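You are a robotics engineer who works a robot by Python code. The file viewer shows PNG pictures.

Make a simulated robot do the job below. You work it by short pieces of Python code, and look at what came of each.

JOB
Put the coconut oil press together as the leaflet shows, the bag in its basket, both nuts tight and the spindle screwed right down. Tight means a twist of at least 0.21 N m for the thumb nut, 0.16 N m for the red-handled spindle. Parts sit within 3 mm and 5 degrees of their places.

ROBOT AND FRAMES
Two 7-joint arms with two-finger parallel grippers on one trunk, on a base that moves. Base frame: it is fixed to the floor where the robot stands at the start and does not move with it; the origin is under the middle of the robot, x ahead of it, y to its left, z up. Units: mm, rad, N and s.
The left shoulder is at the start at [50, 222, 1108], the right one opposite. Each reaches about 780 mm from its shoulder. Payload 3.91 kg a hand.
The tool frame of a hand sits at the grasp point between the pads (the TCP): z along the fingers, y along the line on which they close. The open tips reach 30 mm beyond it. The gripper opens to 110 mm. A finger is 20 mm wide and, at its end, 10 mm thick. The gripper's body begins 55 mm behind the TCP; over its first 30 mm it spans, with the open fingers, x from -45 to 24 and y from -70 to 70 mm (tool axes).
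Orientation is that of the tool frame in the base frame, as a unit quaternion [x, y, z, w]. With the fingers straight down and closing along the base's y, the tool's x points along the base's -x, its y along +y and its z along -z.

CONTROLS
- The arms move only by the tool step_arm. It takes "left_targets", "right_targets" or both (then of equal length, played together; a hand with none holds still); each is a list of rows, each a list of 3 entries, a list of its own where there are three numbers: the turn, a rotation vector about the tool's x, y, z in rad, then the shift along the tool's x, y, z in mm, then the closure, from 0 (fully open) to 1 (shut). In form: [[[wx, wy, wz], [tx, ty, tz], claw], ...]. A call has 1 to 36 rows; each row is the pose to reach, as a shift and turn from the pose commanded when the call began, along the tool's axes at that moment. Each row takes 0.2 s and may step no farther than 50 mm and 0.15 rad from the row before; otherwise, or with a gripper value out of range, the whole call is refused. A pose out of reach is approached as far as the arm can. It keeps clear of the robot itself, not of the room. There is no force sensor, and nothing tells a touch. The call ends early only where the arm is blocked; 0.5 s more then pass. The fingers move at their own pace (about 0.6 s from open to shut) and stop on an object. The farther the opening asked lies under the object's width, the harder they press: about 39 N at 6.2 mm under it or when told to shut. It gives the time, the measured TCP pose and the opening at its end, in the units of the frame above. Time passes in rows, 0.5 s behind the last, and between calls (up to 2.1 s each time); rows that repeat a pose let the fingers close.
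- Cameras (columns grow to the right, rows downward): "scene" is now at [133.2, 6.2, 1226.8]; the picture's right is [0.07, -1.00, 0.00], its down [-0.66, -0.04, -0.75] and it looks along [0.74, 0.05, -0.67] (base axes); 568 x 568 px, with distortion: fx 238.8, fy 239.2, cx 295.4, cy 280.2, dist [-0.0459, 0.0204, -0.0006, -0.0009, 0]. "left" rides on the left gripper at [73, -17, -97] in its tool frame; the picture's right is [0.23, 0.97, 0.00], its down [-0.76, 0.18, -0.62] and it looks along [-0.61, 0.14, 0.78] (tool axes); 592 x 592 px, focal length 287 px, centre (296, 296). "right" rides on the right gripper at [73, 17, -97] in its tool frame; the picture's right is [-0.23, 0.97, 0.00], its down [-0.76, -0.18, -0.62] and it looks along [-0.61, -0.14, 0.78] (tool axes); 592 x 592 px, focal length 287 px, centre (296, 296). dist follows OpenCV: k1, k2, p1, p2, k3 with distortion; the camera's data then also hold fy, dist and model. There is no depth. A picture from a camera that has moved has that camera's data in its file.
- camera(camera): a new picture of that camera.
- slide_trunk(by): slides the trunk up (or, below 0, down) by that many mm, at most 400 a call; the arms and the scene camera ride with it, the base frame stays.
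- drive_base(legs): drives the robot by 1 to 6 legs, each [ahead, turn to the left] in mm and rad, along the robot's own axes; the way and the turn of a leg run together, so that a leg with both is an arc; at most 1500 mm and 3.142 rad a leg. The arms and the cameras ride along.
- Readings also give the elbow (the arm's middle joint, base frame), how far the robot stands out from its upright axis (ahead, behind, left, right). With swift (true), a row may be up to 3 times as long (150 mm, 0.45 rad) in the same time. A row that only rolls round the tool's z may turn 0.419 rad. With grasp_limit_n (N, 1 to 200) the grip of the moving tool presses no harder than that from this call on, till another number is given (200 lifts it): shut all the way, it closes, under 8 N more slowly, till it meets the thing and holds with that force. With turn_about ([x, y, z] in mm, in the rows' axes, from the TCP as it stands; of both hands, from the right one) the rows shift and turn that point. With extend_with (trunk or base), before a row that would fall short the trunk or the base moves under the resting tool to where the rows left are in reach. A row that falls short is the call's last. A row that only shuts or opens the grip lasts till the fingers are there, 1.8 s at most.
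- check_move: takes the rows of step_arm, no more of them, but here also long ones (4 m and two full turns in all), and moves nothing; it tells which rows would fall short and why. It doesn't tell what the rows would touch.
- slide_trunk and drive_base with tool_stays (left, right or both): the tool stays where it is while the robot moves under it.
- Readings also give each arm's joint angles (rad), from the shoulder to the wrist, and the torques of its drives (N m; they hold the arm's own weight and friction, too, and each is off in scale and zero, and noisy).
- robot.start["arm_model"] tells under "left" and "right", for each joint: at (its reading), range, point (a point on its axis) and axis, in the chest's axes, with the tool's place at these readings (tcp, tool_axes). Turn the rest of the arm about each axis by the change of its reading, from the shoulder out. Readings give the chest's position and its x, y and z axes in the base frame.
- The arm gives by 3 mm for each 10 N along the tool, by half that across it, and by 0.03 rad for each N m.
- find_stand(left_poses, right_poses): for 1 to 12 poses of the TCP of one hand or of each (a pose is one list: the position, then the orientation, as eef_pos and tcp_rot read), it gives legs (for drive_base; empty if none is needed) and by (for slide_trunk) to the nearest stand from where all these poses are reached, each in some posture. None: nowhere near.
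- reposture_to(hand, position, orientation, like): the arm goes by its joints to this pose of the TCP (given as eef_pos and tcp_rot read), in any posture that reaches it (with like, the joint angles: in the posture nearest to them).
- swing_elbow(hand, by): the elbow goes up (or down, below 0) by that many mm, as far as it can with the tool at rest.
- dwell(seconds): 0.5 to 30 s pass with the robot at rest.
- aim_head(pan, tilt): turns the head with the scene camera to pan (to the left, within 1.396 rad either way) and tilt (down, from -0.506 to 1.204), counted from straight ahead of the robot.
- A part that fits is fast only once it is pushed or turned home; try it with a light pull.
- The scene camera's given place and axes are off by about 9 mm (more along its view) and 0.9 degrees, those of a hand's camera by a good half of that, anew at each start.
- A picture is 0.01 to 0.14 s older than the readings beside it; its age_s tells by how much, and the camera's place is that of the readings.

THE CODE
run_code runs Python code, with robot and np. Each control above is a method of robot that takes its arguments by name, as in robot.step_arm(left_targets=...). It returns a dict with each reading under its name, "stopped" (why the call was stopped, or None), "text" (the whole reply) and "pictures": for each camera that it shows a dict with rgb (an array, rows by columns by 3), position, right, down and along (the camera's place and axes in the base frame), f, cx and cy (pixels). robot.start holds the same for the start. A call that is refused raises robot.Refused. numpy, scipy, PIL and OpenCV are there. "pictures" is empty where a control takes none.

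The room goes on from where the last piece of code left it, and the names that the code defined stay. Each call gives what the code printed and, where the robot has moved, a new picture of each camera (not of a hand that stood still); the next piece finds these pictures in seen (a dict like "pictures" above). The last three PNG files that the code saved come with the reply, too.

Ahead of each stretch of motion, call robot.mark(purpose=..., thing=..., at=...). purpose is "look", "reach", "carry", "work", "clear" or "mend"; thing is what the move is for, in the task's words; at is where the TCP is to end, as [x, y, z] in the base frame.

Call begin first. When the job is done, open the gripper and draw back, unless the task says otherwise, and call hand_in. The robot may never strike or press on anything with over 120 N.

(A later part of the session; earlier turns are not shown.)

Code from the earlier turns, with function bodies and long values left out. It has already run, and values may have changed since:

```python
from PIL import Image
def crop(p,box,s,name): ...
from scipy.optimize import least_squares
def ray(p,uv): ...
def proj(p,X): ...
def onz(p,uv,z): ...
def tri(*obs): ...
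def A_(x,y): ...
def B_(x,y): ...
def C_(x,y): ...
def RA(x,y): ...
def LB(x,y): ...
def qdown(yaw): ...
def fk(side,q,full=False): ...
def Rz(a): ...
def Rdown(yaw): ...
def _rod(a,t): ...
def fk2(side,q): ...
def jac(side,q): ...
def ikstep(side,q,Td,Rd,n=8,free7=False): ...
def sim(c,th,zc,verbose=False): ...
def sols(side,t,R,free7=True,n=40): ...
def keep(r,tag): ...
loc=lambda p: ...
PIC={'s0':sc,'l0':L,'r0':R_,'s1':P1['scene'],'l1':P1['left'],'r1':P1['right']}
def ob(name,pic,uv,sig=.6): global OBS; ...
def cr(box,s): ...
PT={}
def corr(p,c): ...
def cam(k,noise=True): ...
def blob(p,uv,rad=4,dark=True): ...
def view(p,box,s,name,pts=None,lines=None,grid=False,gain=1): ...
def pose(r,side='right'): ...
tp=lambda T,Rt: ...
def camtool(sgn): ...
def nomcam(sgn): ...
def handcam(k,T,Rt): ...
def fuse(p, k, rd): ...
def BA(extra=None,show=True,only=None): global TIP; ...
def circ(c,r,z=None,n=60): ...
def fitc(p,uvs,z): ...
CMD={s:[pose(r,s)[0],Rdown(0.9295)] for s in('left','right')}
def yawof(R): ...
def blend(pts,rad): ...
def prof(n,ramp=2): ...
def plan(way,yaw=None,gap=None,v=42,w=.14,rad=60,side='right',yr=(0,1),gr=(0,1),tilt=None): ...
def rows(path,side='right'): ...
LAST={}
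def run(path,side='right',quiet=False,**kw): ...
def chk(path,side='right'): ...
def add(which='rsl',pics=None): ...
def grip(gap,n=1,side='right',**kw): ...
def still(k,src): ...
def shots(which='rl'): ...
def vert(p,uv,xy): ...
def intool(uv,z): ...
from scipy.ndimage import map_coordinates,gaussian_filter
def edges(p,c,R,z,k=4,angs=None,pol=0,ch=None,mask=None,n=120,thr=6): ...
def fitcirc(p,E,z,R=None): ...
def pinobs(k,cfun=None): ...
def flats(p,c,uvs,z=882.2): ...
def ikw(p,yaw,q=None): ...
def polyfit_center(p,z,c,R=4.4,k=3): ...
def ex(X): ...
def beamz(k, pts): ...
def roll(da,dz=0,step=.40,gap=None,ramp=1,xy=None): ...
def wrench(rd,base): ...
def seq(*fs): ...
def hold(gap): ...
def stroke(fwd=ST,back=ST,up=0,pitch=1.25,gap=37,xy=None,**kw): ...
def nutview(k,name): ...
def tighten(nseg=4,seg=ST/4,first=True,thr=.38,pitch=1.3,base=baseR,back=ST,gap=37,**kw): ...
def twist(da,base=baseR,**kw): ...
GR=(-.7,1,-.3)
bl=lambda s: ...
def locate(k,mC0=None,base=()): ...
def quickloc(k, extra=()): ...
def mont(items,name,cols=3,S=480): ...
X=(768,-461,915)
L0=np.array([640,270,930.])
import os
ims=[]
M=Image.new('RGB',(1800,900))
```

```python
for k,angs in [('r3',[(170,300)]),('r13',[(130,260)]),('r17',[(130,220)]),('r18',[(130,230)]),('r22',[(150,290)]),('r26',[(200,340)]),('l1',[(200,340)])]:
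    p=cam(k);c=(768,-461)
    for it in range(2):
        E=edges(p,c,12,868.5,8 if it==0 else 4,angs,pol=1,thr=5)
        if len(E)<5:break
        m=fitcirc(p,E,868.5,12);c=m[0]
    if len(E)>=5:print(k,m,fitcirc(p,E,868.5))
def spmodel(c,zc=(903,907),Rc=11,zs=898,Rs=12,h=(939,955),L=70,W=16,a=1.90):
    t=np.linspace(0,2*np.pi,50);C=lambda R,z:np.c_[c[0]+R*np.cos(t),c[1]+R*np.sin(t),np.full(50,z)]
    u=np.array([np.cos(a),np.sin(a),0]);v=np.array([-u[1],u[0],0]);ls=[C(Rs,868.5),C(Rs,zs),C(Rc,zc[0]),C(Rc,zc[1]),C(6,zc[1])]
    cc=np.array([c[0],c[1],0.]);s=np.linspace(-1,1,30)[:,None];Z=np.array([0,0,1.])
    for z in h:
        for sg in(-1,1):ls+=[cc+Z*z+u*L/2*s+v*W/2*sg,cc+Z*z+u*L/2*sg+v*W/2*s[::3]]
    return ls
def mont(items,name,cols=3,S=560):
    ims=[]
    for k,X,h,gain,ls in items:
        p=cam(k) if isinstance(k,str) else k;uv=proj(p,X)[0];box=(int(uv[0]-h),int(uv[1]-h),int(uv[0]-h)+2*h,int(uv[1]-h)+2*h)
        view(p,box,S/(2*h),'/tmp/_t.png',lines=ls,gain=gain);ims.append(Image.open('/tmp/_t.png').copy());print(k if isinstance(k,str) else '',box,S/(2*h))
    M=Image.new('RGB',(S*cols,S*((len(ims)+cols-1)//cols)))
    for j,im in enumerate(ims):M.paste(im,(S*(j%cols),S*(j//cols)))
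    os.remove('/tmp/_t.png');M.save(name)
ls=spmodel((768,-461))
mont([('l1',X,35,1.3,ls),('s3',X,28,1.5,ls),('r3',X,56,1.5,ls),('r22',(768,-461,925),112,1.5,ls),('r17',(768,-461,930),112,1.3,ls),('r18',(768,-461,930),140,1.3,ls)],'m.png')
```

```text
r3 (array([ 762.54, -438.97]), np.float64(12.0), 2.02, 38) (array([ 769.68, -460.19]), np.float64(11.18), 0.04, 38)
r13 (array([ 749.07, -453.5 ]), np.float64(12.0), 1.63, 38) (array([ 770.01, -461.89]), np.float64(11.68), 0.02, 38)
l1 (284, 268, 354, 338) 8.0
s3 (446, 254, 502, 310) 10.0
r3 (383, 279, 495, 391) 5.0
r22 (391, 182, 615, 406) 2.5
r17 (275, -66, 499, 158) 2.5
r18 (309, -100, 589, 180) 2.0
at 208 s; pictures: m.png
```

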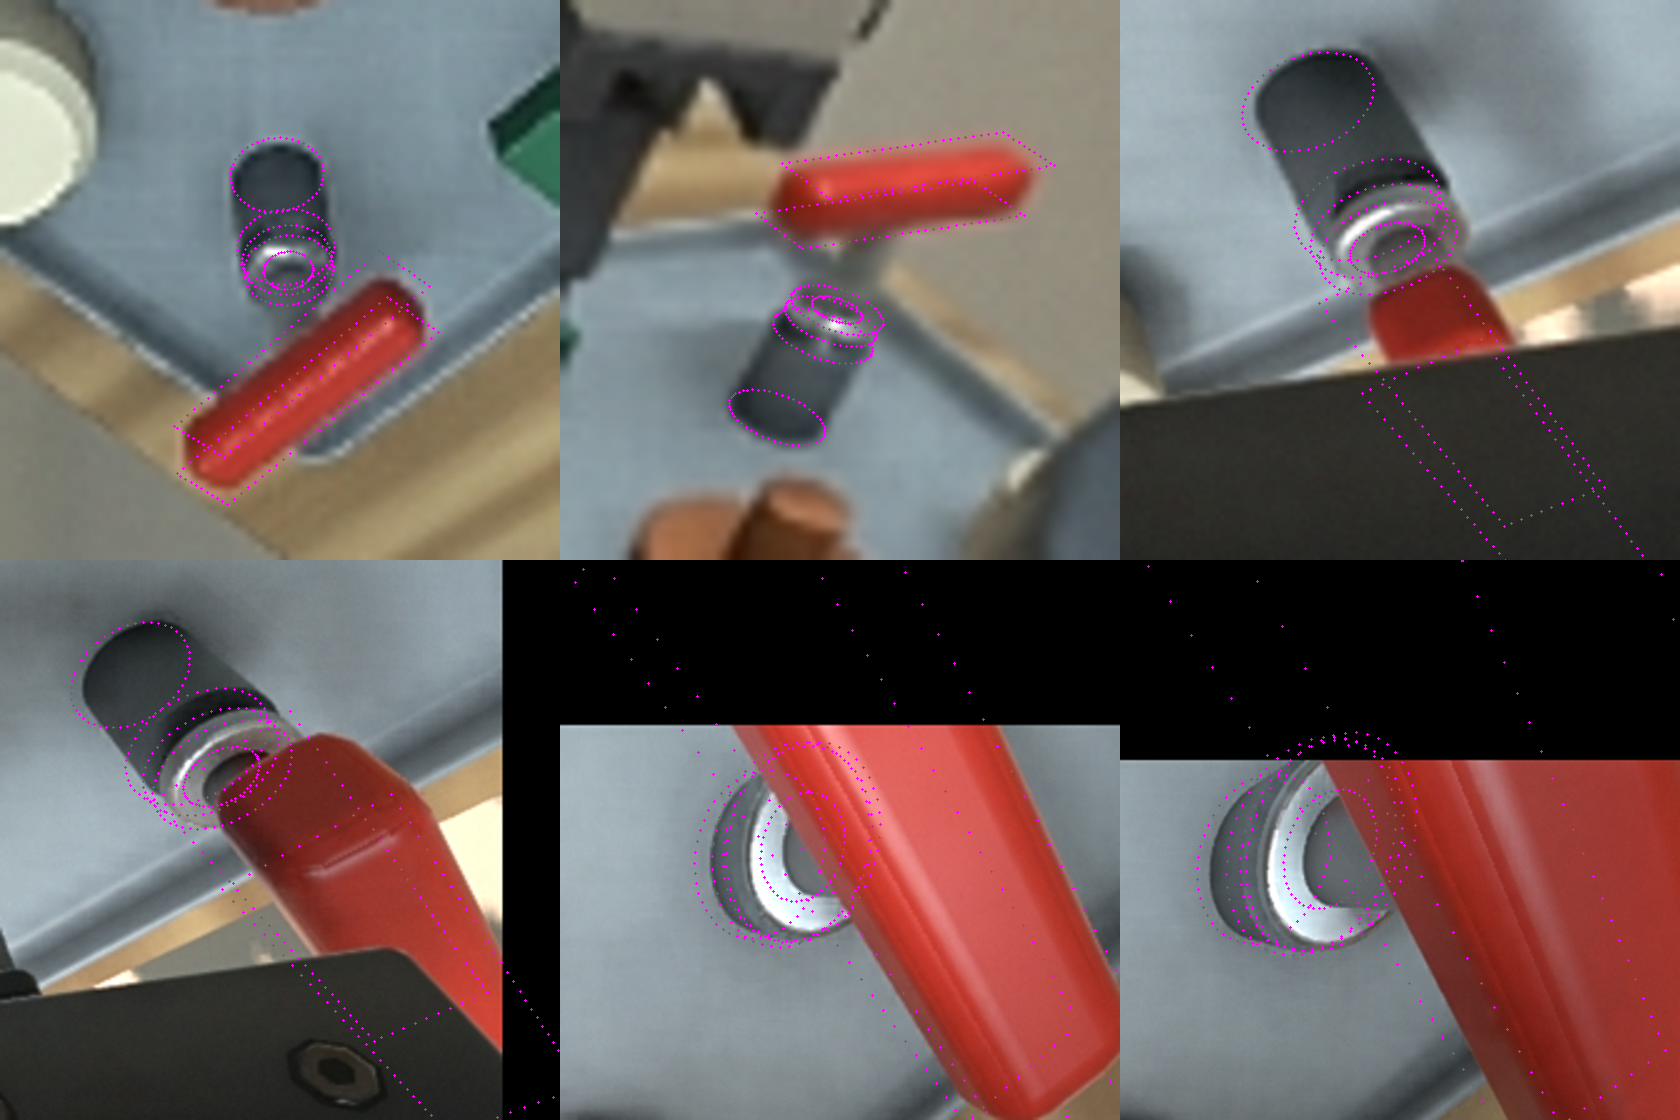

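```python
import cv2
from scipy.optimize import minimize_scalar
def redE(k,X,h,thr=None):
    p=cam(k) if isinstance(k,str) else k;g=p['rgb'].astype(float);g=gaussian_filter(g,(.5,.5,0))
    m=(g[...,0]-np.maximum(g[...,1],g[...,2]))/(g.sum(2)/3+25)
    uv=proj(p,X)[0];S=4;H=g.shape[0]
    M=cv2.resize(m,None,fx=S,fy=S,interpolation=cv2.INTER_LINEAR)>(thr or .42)
    n,lab,st,ce=cv2.connectedComponentsWithStats(M.astype('uint8'))
    ce=ce/S;best=max([j for j in range(1,n) if np.linalg.norm(ce[j]-uv)<h],key=lambda j:st[j,4])
    C=max(cv2.findContours((lab==best).astype('uint8'),cv2.RETR_EXTERNAL,cv2.CHAIN_APPROX_NONE)[0],key=len)[:,0]
    E=(C+.5)/S-.5;E=E[(E>2).all(1)&(E<H-3).all(1)]
    return E[::max(1,len(E)//80)]
def raybox(o,d,x,r):
    c=np.r_[x[:3]];a=x[3];Rm=Rz(a);o=(o-c)@Rm;d=d@Rm;hs=np.array(x[4:7])/2-r
    t0=-(d*o).sum(1)[:,None]+np.linspace(-45,45,361)[None];P=o+d[:,None]*t0[...,None];q=abs(P)-hs
    return (np.linalg.norm(np.maximum(q,0),axis=2)+np.minimum(q.max(2),0)).min(1)-r
HX=(770,-461,947);OBS={}
for k,h in [('l1',20),('s3',15),('r17',150),('r18',200),('r22',100),('r3',60)]:
    E=redE(k,HX,h);p=cam(k)
    if k in('r22','r3'):E=E[E[:,1]<(328 if k=='r22' else 345)]
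    OBS[k]=(p['position'],np.array([ray(p,uv)[1] for uv in E]))
def res(x):
    out=[]
    for j,(k,(o,d)) in enumerate(OBS.items()):
        dd=x[8+3*j:11+3*j];s={'l':1.5,'s':1.5,'r':.4}[k[0]];out+=[raybox(o+dd,d,x,x[7])/s/3,dd/{'l':2,'s':2,'r':.8}[k[0]]]
    return np.concatenate(out)
s=least_squares(res,np.r_[770,-461,947,1.9,70,16,16,4,np.zeros(18)],loss='soft_l1',diff_step=None,x_scale=np.r_[1,1,1,.02,np.ones(22)]);print(s.x[:8],s.x[8:].reshape(-1,3),s.cost)
hx=s.x[:8].copy()
ls=spmodel(hx[:2],zc=(904.5,908),Rc=10.5,Rs=11.2,zs=899,h=(hx[2]-hx[6]/2,hx[2]+hx[6]/2),L=hx[4],W=hx[5],a=hx[3])
mont([('l1',X,35,1.3,ls),('s3',X,28,1.5,ls),('r3',X,56,1.5,ls),('r22',(768,-461,925),112,1.5,ls),('r17',(768,-461,930),112,1.3,ls),('r18',(768,-461,930),140,1.3,ls)],'m.png')
```

```text
[ 769.63 -460.84  947.48    1.86   64.99   13.54   17.27    2.97] [[ 0.07  1.04 -0.02]
 [ 0.55  0.34  0.88]
 [ 0.13  0.3  -1.39]
 [ 0.84  0.12  0.36]
 [-0.36 -0.23  0.02]
 [-0.59 -0.43  0.22]] 74.93315635987233
l1 (284, 268, 354, 338) 8.0
s3 (446, 254, 502, 310) 10.0
r3 (383, 279, 495, 391) 5.0
r22 (391, 182, 615, 406) 2.5
r17 (275, -66, 499, 158) 2.5
r18 (309, -100, 589, 180) 2.0
at 208 s; pictures: m.png
```

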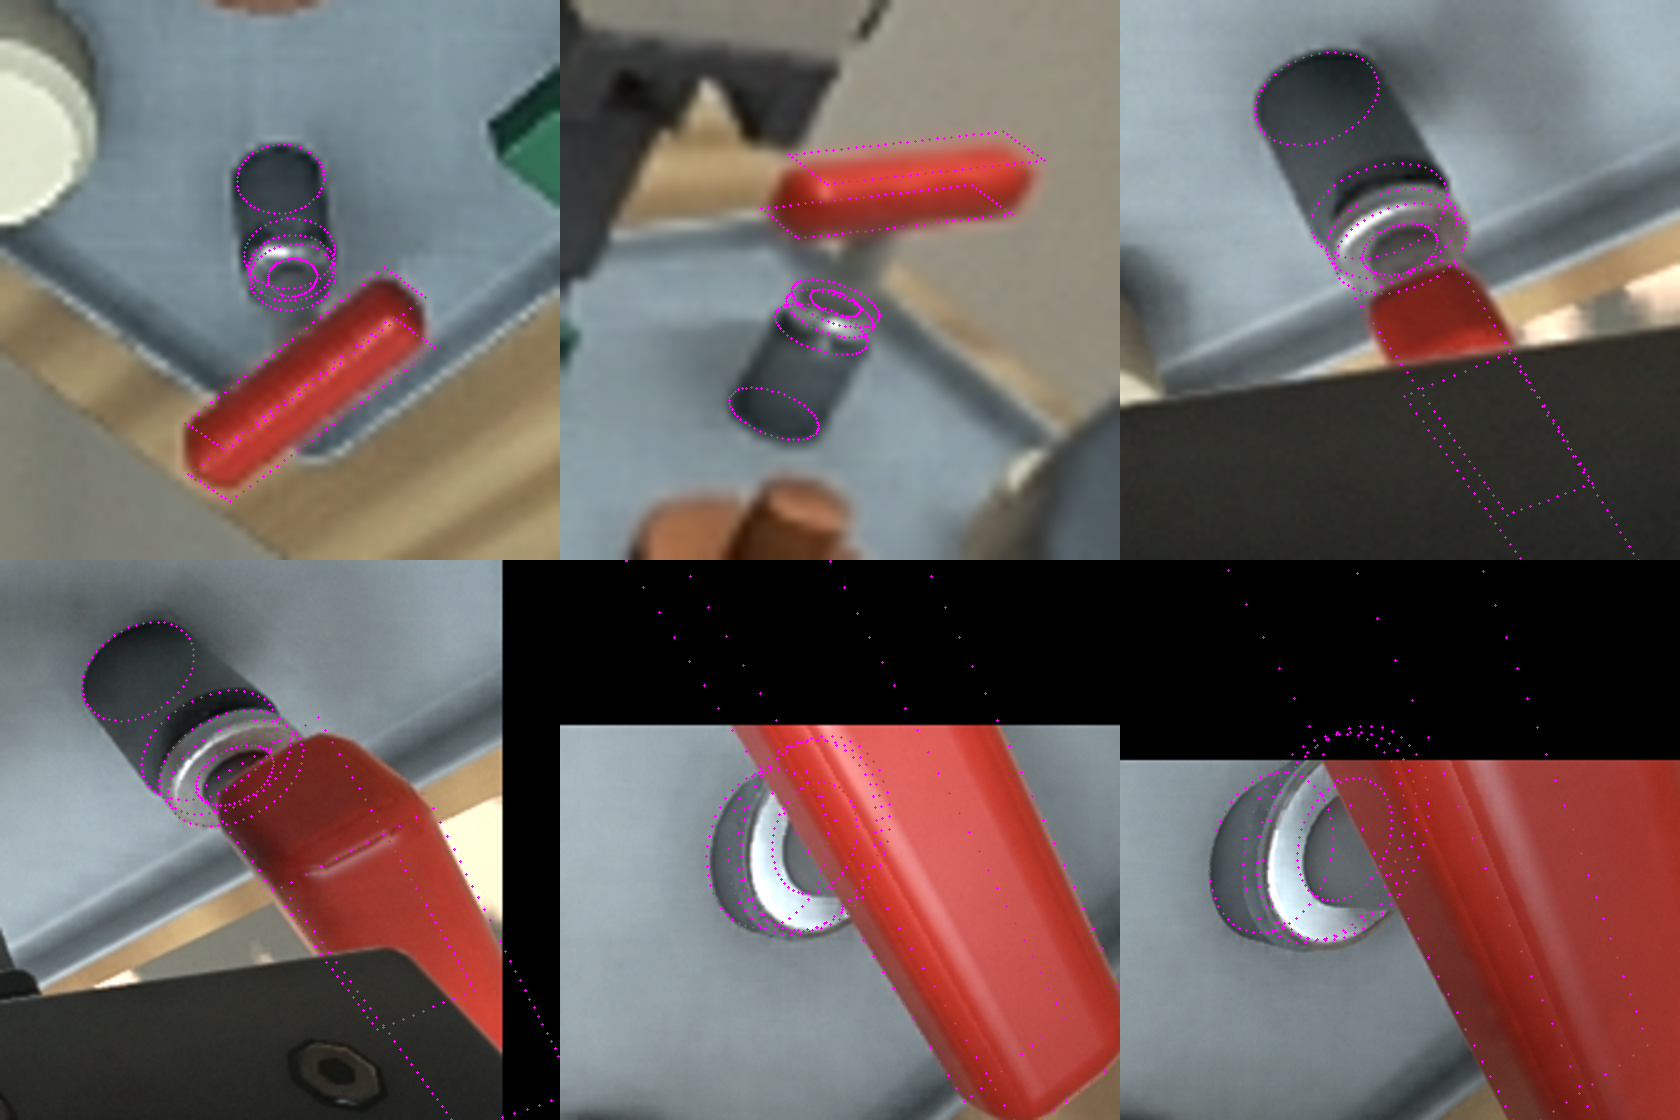

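```python
SP=np.array([769.7,-460.8]);ysp=hx[3]-np.pi;print(hx,ysp)
T=CMD['right'][0]
way=[(T[0],T[1],1092),(565,40,1092),(680,-220,1070),(*SP,1045),(*SP,1000)]
P=seq(lambda:hold(41),lambda:plan(way,yaw=ysp,gap=41,v=44,w=.145,rad=40,yr=(.05,.95)))
chk(P)
for p in P:print(p[0].round(),round(p[3],2),end=' | ')
print(ikw((*SP,962),ysp))
```

```text
[ 769.63 -460.84  947.48    1.86   64.99   13.54   17.27    2.97] -1.2851796507390774
25 every row is in reach
[ 495.  352. 1039.] -3.97 | [ 495.  351. 1054.] -3.97 | [ 497.  343. 1080.] -3.97 | [ 505.  305. 1092.] -3.85 | [ 514.  264. 1092.] -3.72 | [ 524.  223. 1092.] -3.58 | [ 533.  182. 1092.] -3.45 | [ 542.  140. 1092.] -3.31 | [ 552.   99. 1092.] -3.17 | [ 562.   58. 1092.] -3.04 | [ 575.   18. 1090.] -2.9 | [ 592.  -21. 1087.] -2.77 | [ 609.  -60. 1084.] -2.63 | [ 626.  -98. 1080.] -2.49 | [ 643. -137. 1077.] -2.36 | [ 660. -175. 1074.] -2.22 | [ 677. -214. 1070.] -2.09 | [ 692. -253. 1067.] -1.95 | [ 707. -293. 1062.] -1.81 | [ 722. -332. 1058.] -1.68 | [ 737. -372. 1054.] -1.54 | [ 751. -411. 1050.] -1.41 | [ 765. -449. 1039.] -1.29 | [ 769. -460. 1014.] -1.29 | [ 770. -461. 1000.] -1.29 | (array([-0.76,  1.19,  1.37,  0.92, -2.16,  1.83, -2.  ]), np.float64(3.7632532528862506e-07))
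at 208 s; pictures: scene
```

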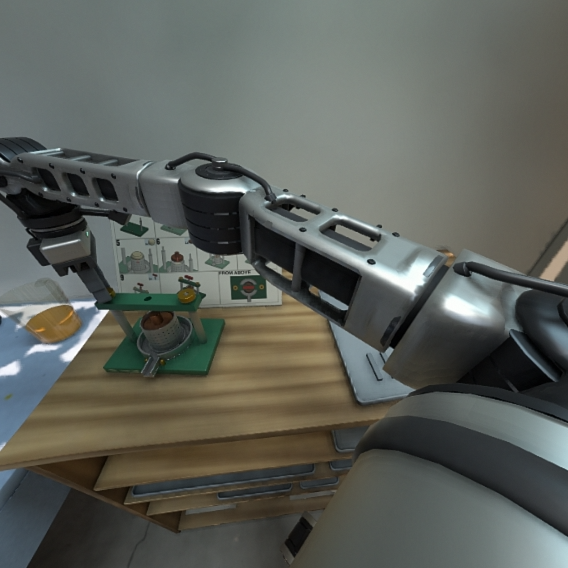

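```python
robot.mark(purpose='clear',thing='left thumb nut',at=[495,351,1080])
r=run(P[:1],grasp_limit_n=200)
if r['right_finger_gap']>38:
    robot.mark(purpose='reach',thing='red-handled spindle',at=[SP[0],SP[1],962])
    r=run(P[1:])
    i=shots('rl')
```

```text
t 208.7 tcp [ 494.3  351.8 1039.2] err [-0.48  0.29 -0.28] roterr(mrad) [ 5.49 -2.43  1.64] gap 41.4 
  q [ 1.7  -0.02 -1.57  0.57 -1.5   1.67  2.35] tau [15.63 -0.44  3.14 -0.56  0.12 -0.06  0.23] chest [95.8, -91.7, 1159.5]
t 214.2 tcp [ 770.3 -460.2 1001.5] err [0.6 0.6 1.5] roterr(mrad) [-1.2  -1.6  -6.22] gap 41.4 
  q [ 1.42  1.92 -1.42  0.92 -1.53  1.6  -1.92] tau [-1.3   2.06  4.3   0.36  0.1  -0.09  0.21] chest [96.2, -91.8, 1165.5]
pics 56
at 214 s; pictures: scene, right
```

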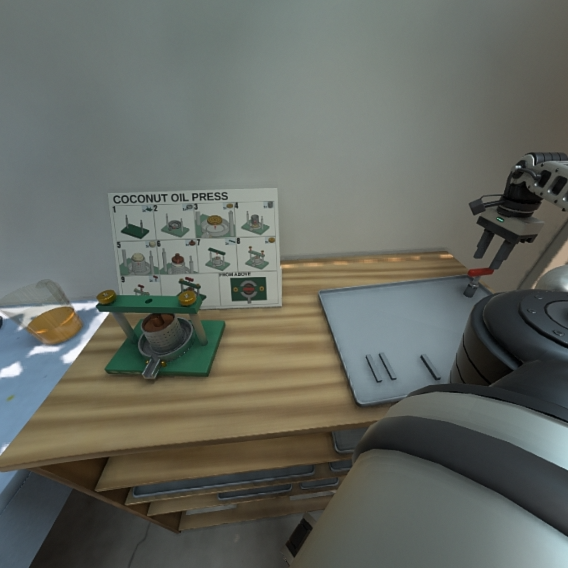

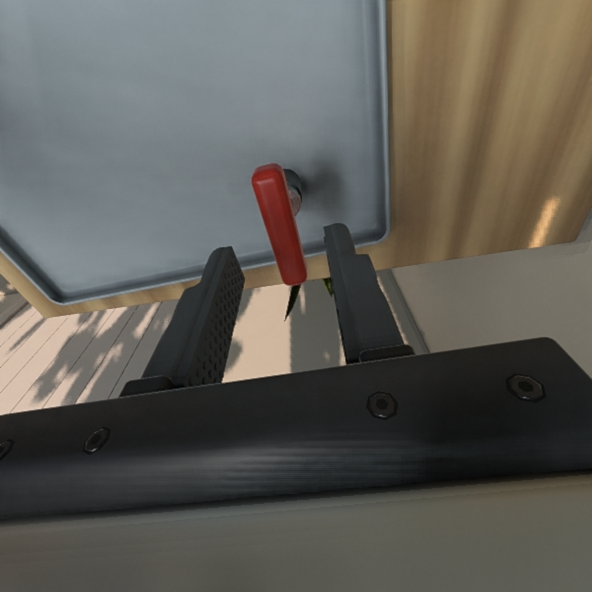

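```python
k='r56';p=cam(k);E=redE(k,HX,60);OBS[k]=(p['position'],np.array([ray(p,uv)[1] for uv in E]))
s=least_squares(res,np.r_[hx,np.zeros(21)],loss='soft_l1',x_scale=np.r_[1,1,1,.02,np.ones(25)]);print(s.x[:8],s.x[8:].reshape(-1,3),s.cost)
h2=s.x[:8].copy();print('in r56 frame',h2[:3]-s.x[-3:])
o,d=OBS[k]
s1=least_squares(lambda x:np.r_[raybox(o,d,np.r_[x[:7]],x[7])/.3,(x[2]-h2[2])/1,(x[4]-h2[4])/1,(x[6]-h2[6])/1],h2,loss='soft_l1');print(s1.x,s1.cost)
c=s1.x
ls=spmodel(c[:2],zc=(904.5,908),Rc=10.5,Rs=11.2,zs=899,h=(c[2]-c[6]/2,c[2]+c[6]/2),L=c[4],W=c[5],a=c[3])
mont([(k,HX,80,1.5,ls),(k,HX,80,1.5,None)],'m.png',cols=2,S=800)
T,R=pose(LAST['r']);print(T,yawof(R),(c[:3]-T)@R)
```

```text
[ 769.97 -461.49  946.73    1.86   64.93   13.81   17.41    3.29] [[-0.13  0.69 -0.13]
 [ 0.26  0.18  0.56]
 [ 0.07  0.17 -1.29]
 [ 0.68  0.23  0.4 ]
 [-0.36 -0.29  0.05]
 [-0.41 -0.34  0.19]
 [ 0.08 -0.02 -0.02]] 76.15473015444704
in r56 frame [ 769.89 -461.47  946.75]
[ 769.89 -461.63  947.13    1.85   66.36   14.44   16.18    4.63] 8.073880711652306
r56 (202, 149, 362, 309) 5.0
r56 (202, 149, 362, 309) 5.0
[ 770.3 -460.2 1001.5] -1.2914014116494719 [-1.17 -0.86 54.37]
at 214 s; pictures: m.png
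```

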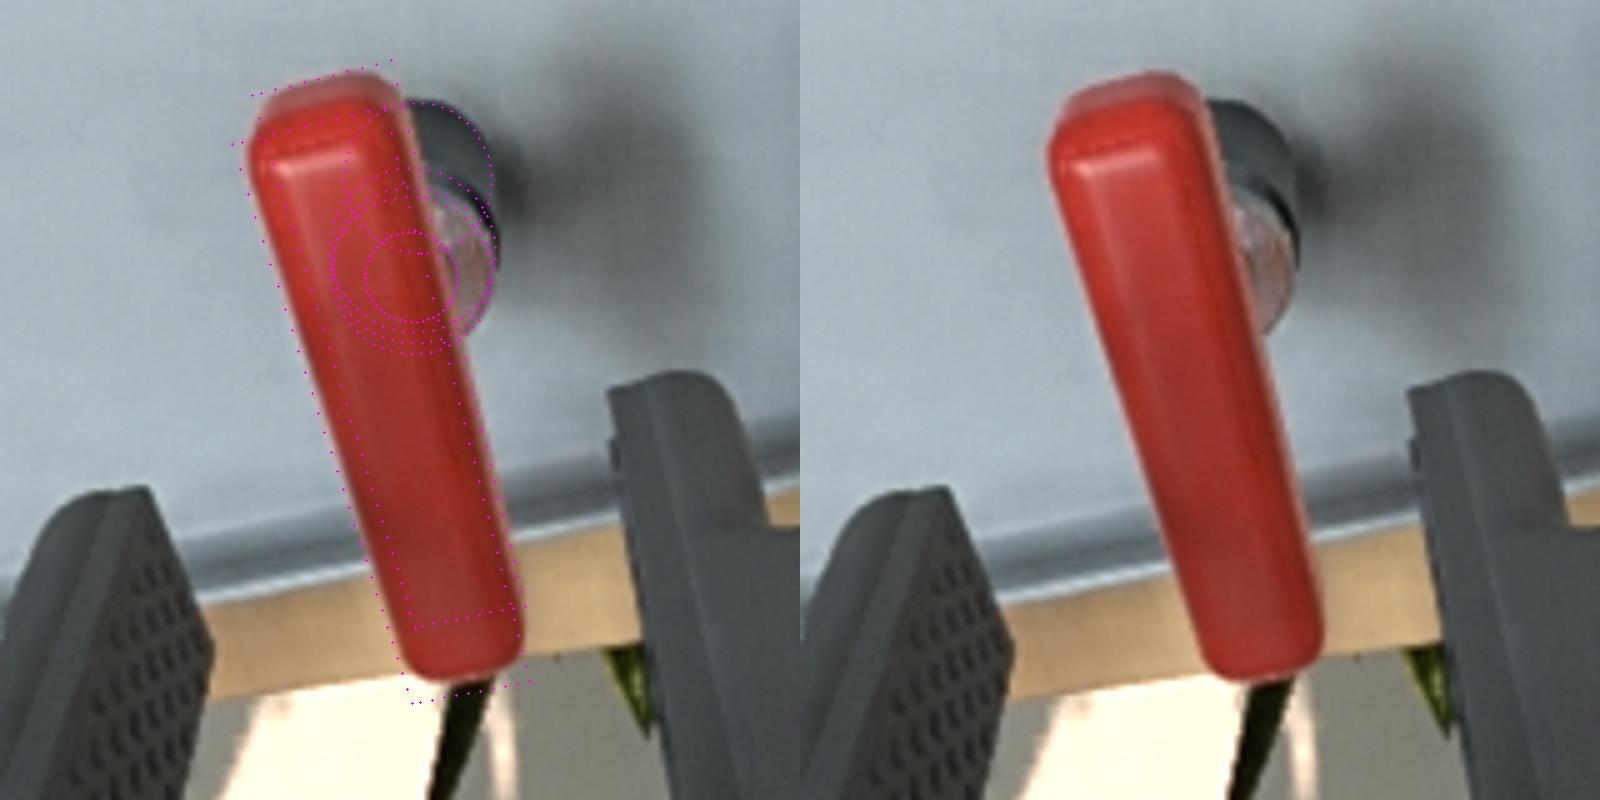

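```python
SP=np.array([769.6,-461.6]);HM=np.array([66,14.2,16.6,4.2])
r=run(plan([(*SP,962)],yaw=ysp,gap=28,v=18))
i=shots('r');k=f'r{i}'
def handle(k,X,z=None,sz=1.5,a0=None):
    p=cam(k);E=redE(k,X,80);o,d=p['position'],np.array([ray(p,uv)[1] for uv in E])
    s1=least_squares(lambda x:np.r_[raybox(o,d,np.r_[x[:7]],x[7])/.3,(x[2]-X[2])/sz,(x[4:]-HM)/.3],np.r_[X,a0,HM],loss='soft_l1');return s1.x,s1.cost
c,cost=handle(k,np.r_[SP,947],a0=1.855);T,R=pose(r);print(c,cost,'tool',(c[:3]-T)@R,c[3]-np.pi-yawof(R))
```

```text
t 216.4 tcp [ 771.3 -461.5  962.1] err [1.7 0.1 0.1] roterr(mrad) [-3.2   2.4   5.38] gap 28.3 
  q [ 1.44  1.91 -1.59  0.91 -1.45  1.49 -1.93] tau [-1.76  1.57  4.36 -0.97  0.13  0.02  0.1 ] chest [96.2, -91.8, 1165.3]
pics 57
[ 770.62 -460.79  946.92    1.85   66.02   13.83   16.45    4.13] 32.462524951086294 tool [ 0.91 -0.4  15.18] -0.009771946467656889
at 216 s; pictures: scene, right
```

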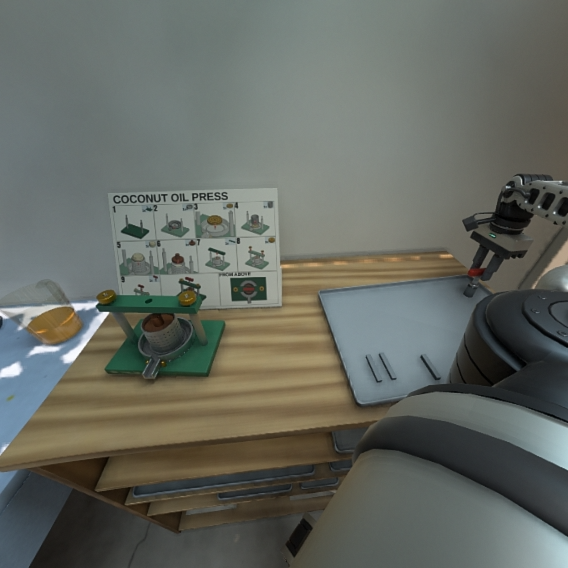

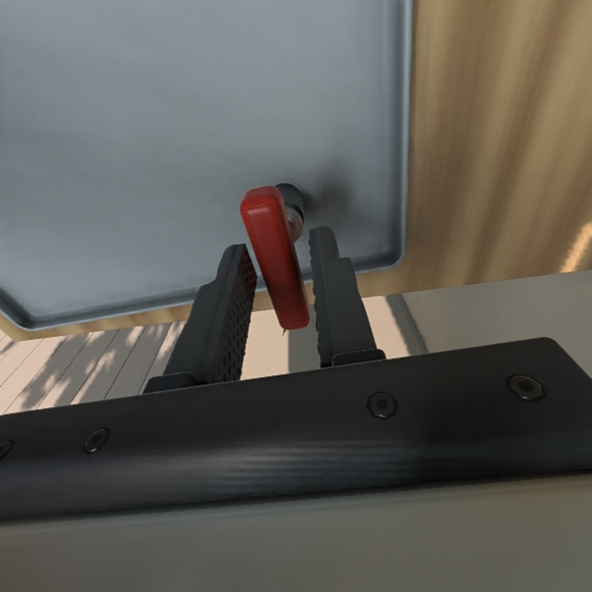

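```python
r=grip(0,grasp_limit_n=35)
i=shots('r');k=f'r{i}'
c,cost=handle(k,np.r_[SP,947],a0=1.855);T,R=pose(r);print(c,cost,'tool',(c[:3]-T)@R,c[3]-np.pi-yawof(R))
mC=np.array(PT['mC']);print(mC)
y0=1.45
way=[(*SP,1050),(690,-220,1105),(590,50,1132),(mC[0],mC[1],1134),(mC[0],mC[1],1112)]
P=seq(lambda:plan([(*SP,1000)],v=14)[:-1],lambda:plan(way,yaw=y0,v=42,w=.14,rad=30,yr=(.05,.95)))
chk(P)
for p in P:print(p[0].round(),round(p[3],2),end=' | ')
print(ikw((mC[0],mC[1],1112),y0))
```

```text
t 217.0 tcp [ 771.5 -461.4  962.1] err [1.9 0.2 0.1] roterr(mrad) [-3.2   2.4   5.38] gap 15.1 
  q [ 1.44  1.91 -1.59  0.91 -1.45  1.49 -1.93] tau [-1.32  2.13  4.37  0.    0.14 -0.04  0.16] chest [96.2, -91.8, 1165.3]
pics 58
[ 770.88 -426.24  998.29    1.78   65.65   17.56   16.57   22.39] 184.88378094554668 tool [ 33.77   9.38 -36.31] -0.08654572456428822
[ 503.41  274.16 1002.38]
27 right hand would fall short: row 24, 25, 26, 27 (row 24: joint 1, 2 at its end (1 is at the shoulder); short by 15.0 mm and 0.052 rad; another posture of the arm reaches the last pose; with extend_with the robot looks for a place from which the rows are in reach)
[ 770. -462.  968.] -1.29 | [ 770. -462.  981.] -1.29 | [ 770. -462.  994.] -1.29 | [ 770. -462. 1007.] -1.29 | [ 769. -460. 1032.] -1.29 | [ 761. -434. 1056.] -1.16 | [ 749. -398. 1064.] -1.02 | [ 737. -362. 1073.] -0.88 | [ 725. -327. 1081.] -0.75 | [ 713. -291. 1089.] -0.61 | [ 701. -255. 1097.] -0.47 | [ 689. -219. 1104.] -0.33 | [ 676. -183. 1109.] -0.19 | [ 663. -147. 1112.] -0.06 | [ 650. -111. 1116.] 0.08 | [ 636.  -75. 1120.] 0.22 | [ 623.  -39. 1123.] 0.36 | [ 609.   -3. 1127.] 0.5 | [ 596.   33. 1130.] 0.63 | [ 582.   69. 1132.] 0.77 | [ 569.  106. 1132.] 0.91 | [ 555.  142. 1133.] 1.05 | [ 541.  178. 1133.] 1.19 | [ 527.  214. 1133.]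 1.33 | [ 513.  250. 1134.] 1.45 | [ 505.  271. 1124.] 1.45 | [ 503.  274. 1112.] 1.45 | (array([ 1.95,  0.31, -1.78,  1.11, -1.21,  1.66, -2.88]), np.float64(5.873030245360578e-05))
at 217 s; pictures: scene, right
```

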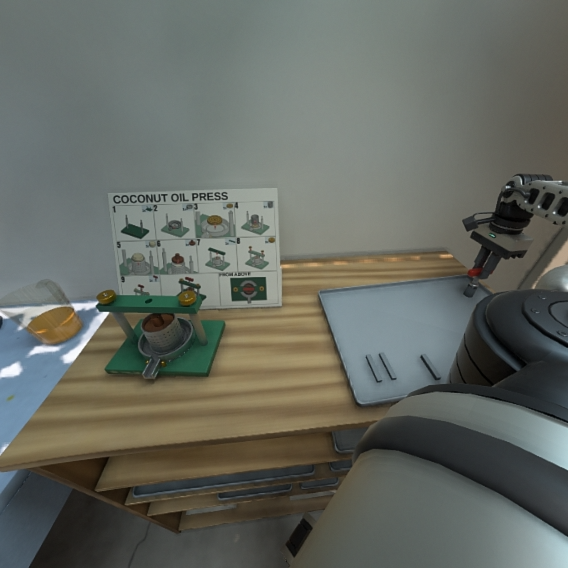

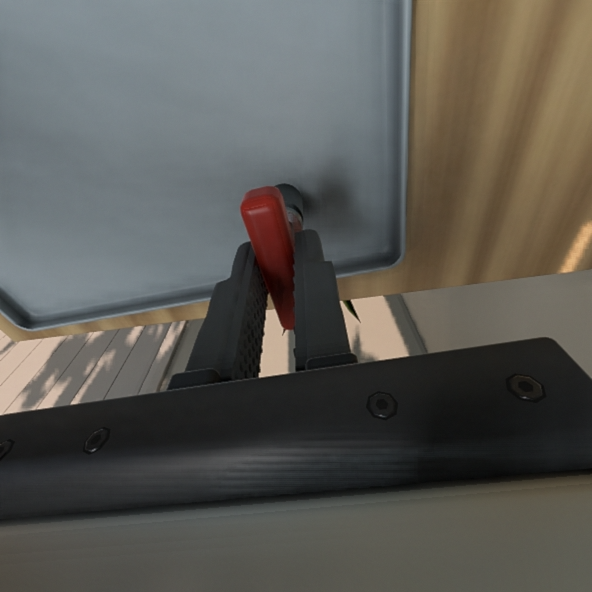

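```python
print([j['range'] for j in robot.start['arm_model']['right']['joints']] if 'joints' in robot.start['arm_model']['right'] else robot.start['arm_model']['right'])
def carry(way,y0=1.45,**kw):return seq(lambda:plan([(*SP,1000)],v=14)[:-1],lambda:plan(way,yaw=y0,v=42,w=.14,rad=30,**kw))
e=(mC[0],mC[1],1112)
for nm,way,yy in [('A',[(*SP,1050),(690,-220,1085),(590,50,1118),(mC[0],mC[1],1122),e],1.45),
 ('B',[(*SP,1050),(700,-220,1080),(620,60,1100),(560,240,1118),(mC[0],mC[1],1118),e],1.45),
 ('C',[(*SP,1050),(660,-220,1080),(520,60,1100),(455,220,1118),(mC[0],mC[1],1118),e],1.45),
 ('D',[(*SP,1050),(690,-220,1085),(590,50,1118),(mC[0],mC[1],1122),e],1.2),
 ('E',[(*SP,1050),(690,-220,1105),(590,50,1132),(mC[0],mC[1],1134),e],1.2)]:
    print(nm,end=' ');chk(carry(way,yy,yr=(.05,.95)))
```

```text
{'at': [2.04221, 0.76009, -1.20916, 1.98269, -0.9245, 2.00992, -1.70414], 'range': [[-1.15192, 2.96706], [-0.40143, 2.56563], [-2.56563, 2.56563], [0.03491, 2.51327], [-2.86234, 2.86234], [-2.00713, 2.00713], [-3.00197, 3.00197]], 'point': [[50.0, -157.8, 0.0], [50.0, -222.2, 0.0], [107.6, -283.8, 29.4], [250.4, -413.7, 110.1], [276.7, -338.3, 160.2], [300.2, -162.6, 243.5], [300.2, -162.6, 188.5]], 'axis': [[0.0, -1.0, 0.0], [0.4542, 0.0, -0.8909], [0.6457, -0.689, 0.3292], [-0.642, -0.2564, 0.7226], [0.1203, 0.897, 0.4253], [-0.9911, 0.1329, 0.0], [0.0, 0.0001, -1.0]], 'slides': [False, False, False, False, False, False, False], 'tcp': [300.2, -162.6, 53.5], 'tool_axes': [[-1.0, 0.0, 0.0], [0.0, 1.0, 0.0001], [0.0, 0.0001, -1.0]]}
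A 27 every row is in reach
B 27 every row is in reach
C 27 every row is in reach
D 25 every row is in reach
E 26 right hand would fall short: row 23, 24, 25, 26 (row 23: joint 1, 2 at its end (1 is at the shoulder); short by 12.0 mm and 0.035 rad; another posture of the arm reaches the last pose; with extend_with the robot looks for a place from which the rows are in reach)
at 217 s; pictures: scene
```

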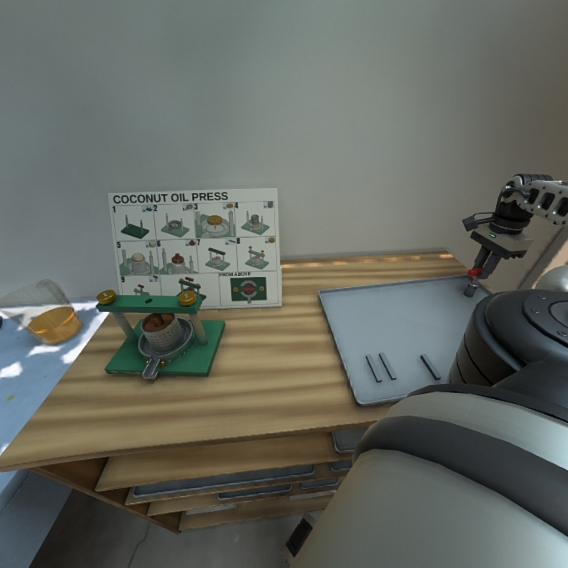

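```python
way=[(*SP,1045),(695,-220,1072),(606,55,1098),(535,235,1119),(mC[0],mC[1],1118),(mC[0],mC[1],1110)]
P=carry(way,1.45,yr=(.05,.95))
t=robot.check_move(right_targets=rows(P,'right'))['text'];print(t)
for p in P[-9:]:print(p[0].round(),round(p[3],2),end=' | ')
if 'every row' in t:
    robot.mark(purpose='carry',thing='red-handled spindle',at=[mC[0],mC[1],1075])
    r=run(P);i=shots('rls')
```

```text
every row is in reach
[ 611.   38. 1096.] 0.63 | [ 599.   74. 1100.] 0.77 | [ 585.  109. 1104.] 0.91 | [ 571.  144. 1108.] 1.05 | [ 557.  179. 1112.] 1.19 | [ 543.  214. 1117.] 1.33 | [ 525.  247. 1119.] 1.45 | [ 509.  267. 1117.] 1.45 | [ 503.  274. 1110.] 1.45 | t 222.9 tcp [ 502.7  274.3 1107.5] err [-0.71  0.14 -2.5 ] roterr(mrad) [1.5  1.33 1.96] gap 15.0 
  q [ 1.8   0.31 -1.49  1.1  -1.44  1.81 -2.85] tau [14.4   0.25  4.84  0.02  0.13 -0.13  0.16] chest [95.5, -90.9, 1160.5]
pics 59
at 223 s; pictures: scene, right
```

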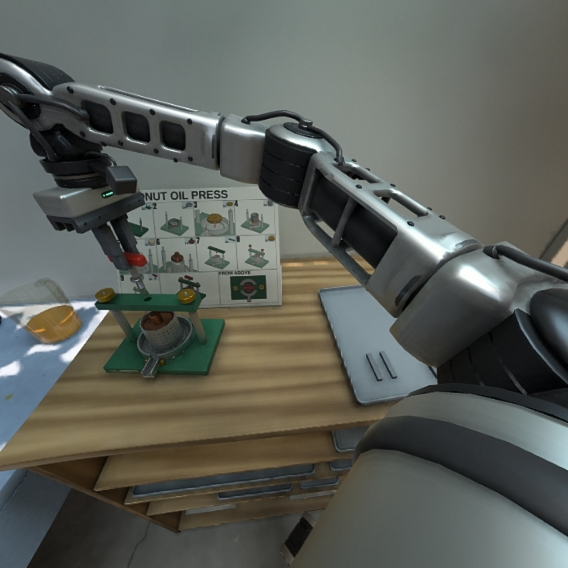

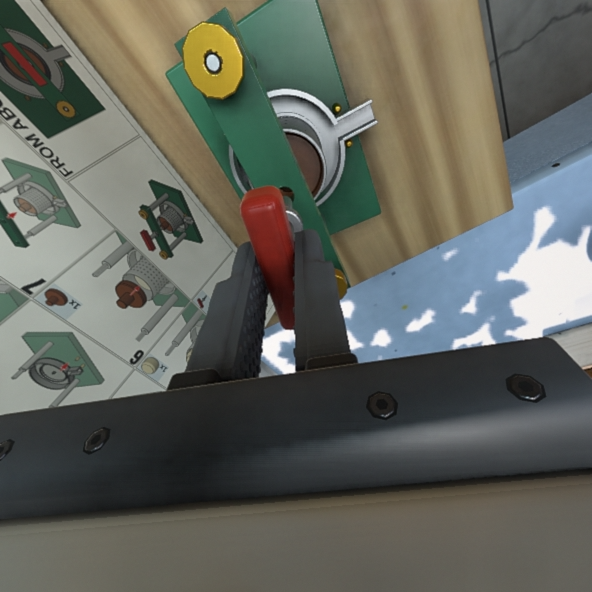

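```python
T,R=pose(LAST['r']);t=np.linspace(0,2*np.pi,40)
def toolcirc(T,R,Rr,z,off=(0,0)):return T+np.c_[off[0]+Rr*np.cos(t),off[1]+Rr*np.sin(t),np.full(40,z)]@R.T
hole=np.c_[mC[0]+6.55*np.cos(t),mC[1]+6.55*np.sin(t),np.full(40,1002.5)]
off=(.9,0)
ls=[hole,toolcirc(T,R,6,93.5,off),toolcirc(T,R,10.5,54,off),toolcirc(T,R,10.5,57.5,off)]
X=np.r_[mC[:2],1020]
pl=still('l59','l2')
mont([('r59',X,35,1.8,ls),(pl,X,28,1.5,ls),('s59',X,20,1.8,ls),('r59',X,35,1.8,None),(pl,X,28,1.5,None),('s59',X,20,1.8,None)],'m.png')
```

```text
r59 (248, 171, 318, 241) 8.0
 (69, 149, 125, 205) 10.0
s59 (123, 271, 163, 311) 14.0
r59 (248, 171, 318, 241) 8.0
 (69, 149, 125, 205) 10.0
s59 (123, 271, 163, 311) 14.0
at 223 s; pictures: m.png
```

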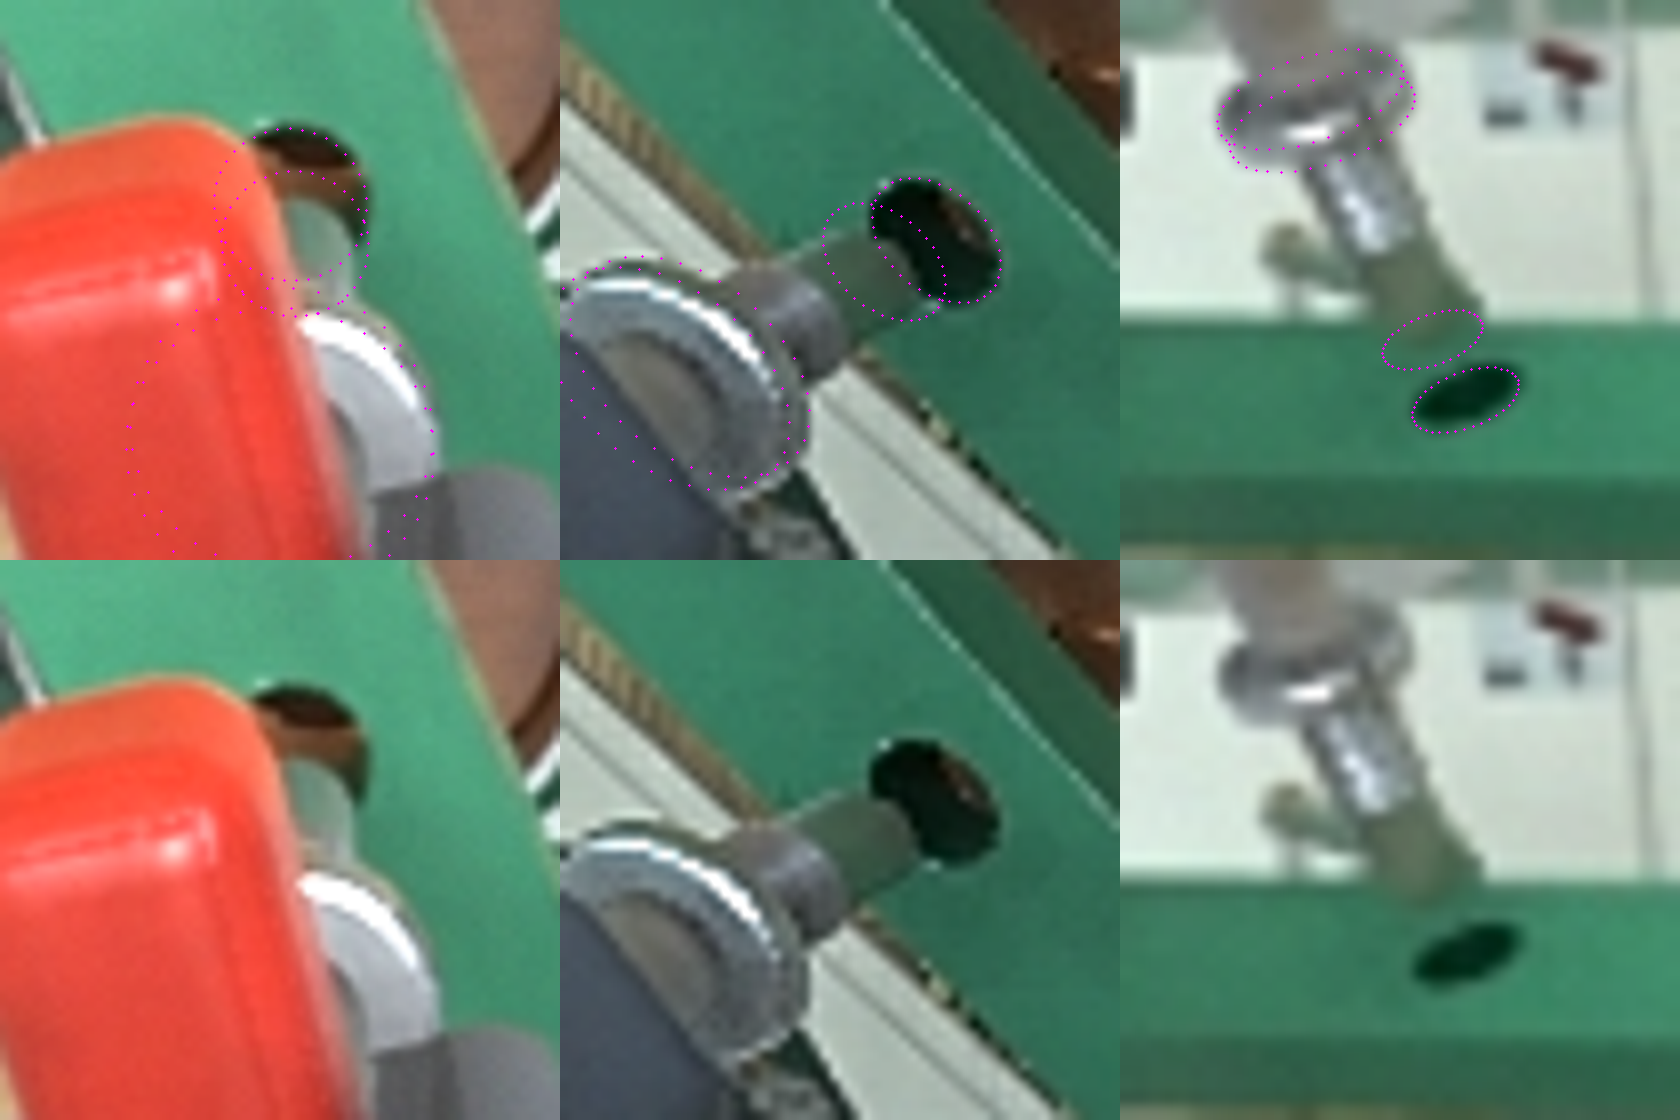

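```python
pr=cam('r59');ps=cam('s59')
E=edges(pr,mC,6.55,1002.5,3,[(255,15)],ch=GR,pol=1,thr=2);hr=fitcirc(pr,E,1002.5,6.55);print('hole r',hr,fitcirc(pr,E,1002.5),'tool',(np.r_[hr[0],1002.5]-T)@R)
E=edges(pl,mC,6.55,1002.5,3,[(200,90)],ch=GR,pol=1,thr=2);hl=fitcirc(pl,E,1002.5);print('hole l',hl)
E=edges(ps,mC,6.55,1002.5,2,None,ch=GR,pol=1,thr=2);hs=fitcirc(ps,E,1002.5,6.55);print('hole s',hs)
def sides(p,c,zs,ch=None,Rr=5.6,k=2.0,pol=0):
    g=p['rgb'].astype(float);g=g.mean(2) if ch is None else g@np.array(ch,float);g=gaussian_filter(g,.5)
    v=np.array(c[:2])-p['position'][:2];v/=np.linalg.norm(v);n=np.array([-v[1],v[0]]);mm=np.linalg.norm(np.r_[c[:2],zs[0]]-p['position'])/p['f']*.6
    out=[]
    for z in zs:
        row=[]
        for sg in(-1,1):
            s=sg*Rr+np.arange(-k,k+.01,.05)
            f=lambda o:map_coordinates(g,proj(p,np.c_[np.array(c[:2])+(s+o)[:,None]*n,np.full(len(s),z)]).T[::-1],order=1)
            dg=(f(mm*sg)-f(-mm*sg));dg=abs(dg) if pol==0 else dg*pol;j=dg.argmax();w=np.maximum(0,dg-.7*dg[j]);row+=[(w@s)/w.sum(),dg[j]]
        out.append([z,*row,(row[0]+row[2])/2,(row[2]-row[0])/2])
    print('n',n);print(np.round(out,2))
sides(pl,hl[0],np.arange(1016,1034,2.),ch=GR,k=2.5)
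sides(ps,hs[0],np.arange(1020,1048,3.),k=3)
sides(pr,hr[0],np.arange(1016,1036,2.),ch=GR,k=2.5)
E=edges(pr,(T+R@[.9,0,57])[:2],10.5,T[2]-57,3,[(280,10)],ch=GR,pol=1,thr=2);cc=fitcirc(pr,E,T[2]-57,10.5);print('collar',cc,(np.r_[cc[0],T[2]-57]-T)@R,fitcirc(pr,E,T[2]-57))
```

```text
hole r (array([492.14, 268.3 ]), np.float64(6.55), 1.07, 39) (array([502.91, 274.07]), np.float64(6.32), 0.03, 39) tool [  7.35   9.62 105.  ]
hole l (array([503.56, 274.18]), np.float64(6.48), 0.08, 90)
hole s (array([503.3 , 274.31]), np.float64(6.55), 0.39, 120)
n [0. 1.]
[[1016.     -5.34   11.76    4.4     8.35   -0.47    4.87]
 [1018.     -5.42   12.41    4.59    7.94   -0.42    5.  ]
 [1020.     -5.43   12.54    4.73    7.07   -0.35    5.08]
 [1022.     -5.35   12.7     4.42    4.73   -0.46    4.88]
 [1024.     -5.25   11.22    3.24    3.12   -1.01    4.25]
 [1026.     -5.37    7.11    3.96    1.97   -0.7     4.67]
 [1028.     -5.33    3.07    6.85    1.49    0.76    6.09]
 [1030.     -5.4     1.5     5.67    1.69    0.13    5.54]
 [1032.     -6.33    3.05    5.22    2.88   -0.56    5.77]]
n [-0.74  0.67]
[[1020.     -6.17   42.44    5.91    9.53   -0.13    6.04]
 [1023.     -5.63   42.4     5.22   34.82   -0.21    5.43]
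 [1026.     -5.45   45.26    7.73   30.21    1.14    6.59]
 [1029.     -5.53   41.21    2.78   20.47   -1.38    4.15]
 [1032.     -6.07   36.83    2.86   41.7    -1.6     4.46]
 [1035.     -6.12   38.55    3.67   35.2    -1.22    4.89]
 [1038.     -6.24   38.63    5.34   45.25   -0.45    5.79]
 [1041.     -6.27   40.73    5.35   48.7    -0.46    5.81]
 [1044.     -6.49   42.01    5.28   43.28   -0.6     5.89]
 [1047.     -7.49   24.9     5.89   21.76   -0.8     6.69]]
n [-0.95  0.31]
[[1016.     -3.73   12.26    7.31   12.92    1.79    5.52]
 [1018.     -3.4    12.73    7.39   13.31    1.99    5.4 ]
 [1020.     -3.21   12.52    7.4    12.21    2.1     5.3 ]
 [1022.     -3.16   11.39    7.35   10.83    2.1     5.26]
 [1024.     -3.15    9.76    7.38    9.29    2.11    5.27]
 [1026.     -8.05   11.63    7.55    9.08   -0.25    7.8 ]
 [1028.     -8.02   17.47    7.69    8.71   -0.17    7.86]
 [1030.     -7.97   21.2     7.74    8.07   -0.12    7.85]
 [1032.     -7.89   22.73    7.79    7.18   -0.05    7.84]
 [1034.     -7.78   22.78    7.96    6.11    0.09    7.87]]
collar (array([501.92, 273.27]), np.float64(10.5), 0.08, 25) [ 1.19  0.56 57.  ] (array([504.6 , 273.57]), np.float64(13.05), 0.04, 25)
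at 223 s; pictures: none, as the robot has not moved
```

```python
E=edges(pr,mC,6.55,1002.5,3,[(255,15)],ch=GR,pol=1,thr=2);Xh=np.array([onz(pr,uv,1002.5)[:2] for uv in E])
s=least_squares(lambda x:np.linalg.norm(Xh-x,axis=1)-6.5,mC[:2]);print(s.x,(np.r_[s.x,1002.5]-T)@R)
sides(pr,s.x,np.arange(1016,1036,2.),ch=GR,k=2.0)
print('tip z from l',vert(pl,cr((69,149),10)(905-560,245),np.array(hl[0])+[-5.5,0]))
print('tip z from r',vert(pr,cr((248,171),8)(305,198),s.x+5.5*(pr['position'][:2]-s.x)/np.linalg.norm(pr['position'][:2]-s.x)))
ls=[hole,toolcirc(T,R,5.5,89.5,(.7,.2)),toolcirc(T,R,5.5,70,(.7,.2))]
mont([('r59',X,20,1.8,ls),(pl,X,20,1.5,ls),('s59',X,15,1.8,ls)],'m.png')
```

```text
[503.1  274.15] [  0.24  -0.57 105.  ]
n [-0.91  0.42]
[[1016.     -3.74    5.16    5.31    7.25    0.78    4.52]
 [1018.     -5.18    3.47    5.23    8.71    0.02    5.2 ]
 [1020.     -5.78    4.15    5.31    9.18   -0.24    5.55]
 [1022.     -5.81    3.25    5.73    7.79   -0.04    5.77]
 [1024.     -7.36    4.23    6.72    5.81   -0.32    7.04]
 [1026.     -7.38    4.05    7.38    6.85   -0.      7.38]
 [1028.     -7.37    3.15    7.53    5.6     0.08    7.45]
 [1030.     -7.21    1.68    7.08    2.97   -0.07    7.14]
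 [1032.     -6.64    1.5     3.66    3.34   -1.49    5.15]
 [1034.     -6.18    1.07    3.67    5.29   -1.26    4.92]]
tip z from l 1015.5110351498884
tip z from r 1016.1326781385925
r59 (263, 186, 303, 226) 14.0
 (77, 157, 117, 197) 14.0
s59 (128, 276, 158, 306) 18.666666666666668
at 223 s; pictures: m.png
```

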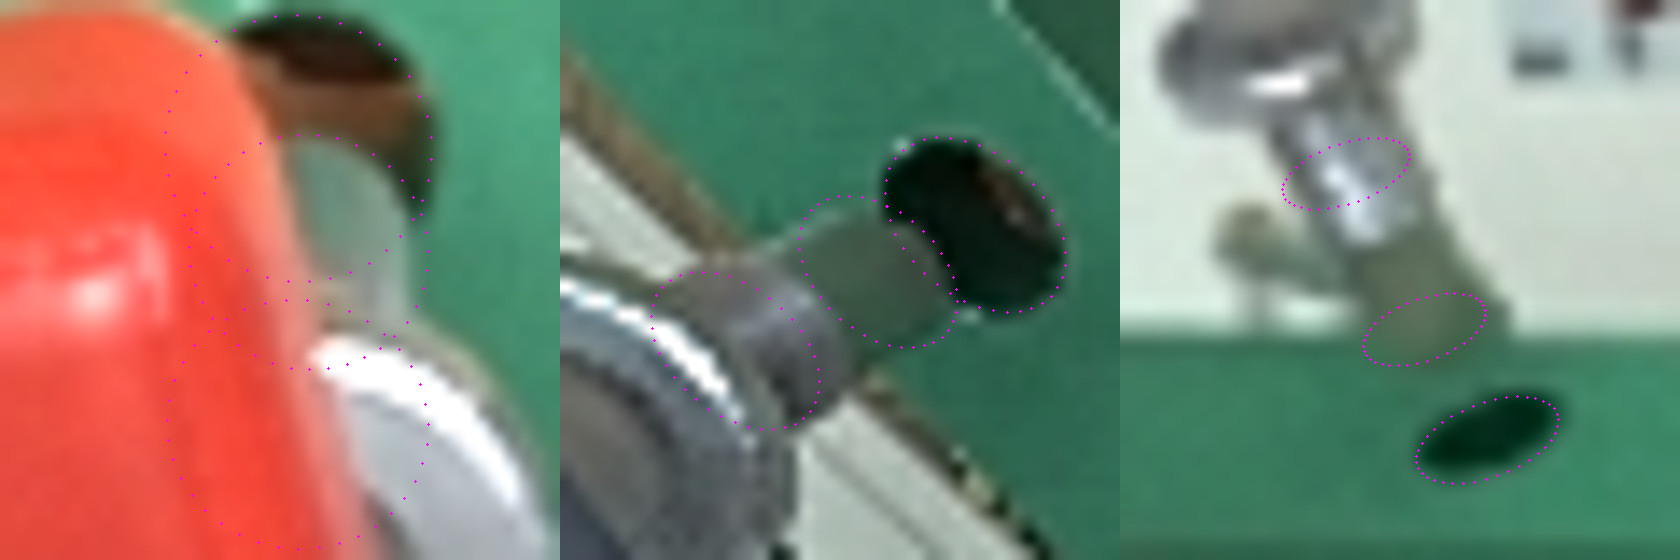

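```python
baseC=np.array(LAST['r']['right_joint torques'])
xy=CMD['right'][0][:2]+[0,.3]
r=run(plan([(*xy,1091)],v=8));print(wrench(r,baseC));i=shots('rl')
pl=still(f'l{i}','l2');X=np.r_[mC[:2],1010]
mont([(f'r{i}',X,35,1.8,None),(pl,X,28,1.5,None)],'m.png',cols=2)
```

```text
t 223.9 tcp [ 502.8  274.5 1090.3] err [-0.61  0.04 -0.7 ] roterr(mrad) [-1.33  1.5   1.96] gap 15.0 
  q [ 1.77  0.33 -1.5   1.14 -1.45  1.78 -2.84] tau [14.98  0.4   4.79 -0.13  0.07 -0.12  0.2 ] chest [95.5, -90.8, 1160.5]
[-0.29  0.01 -0.6   0.    0.    0.04]
pics 60
r60 (248, 176, 318, 246) 8.0
 (74, 146, 130, 202) 10.0
at 224 s; pictures: scene, right, m.png
```

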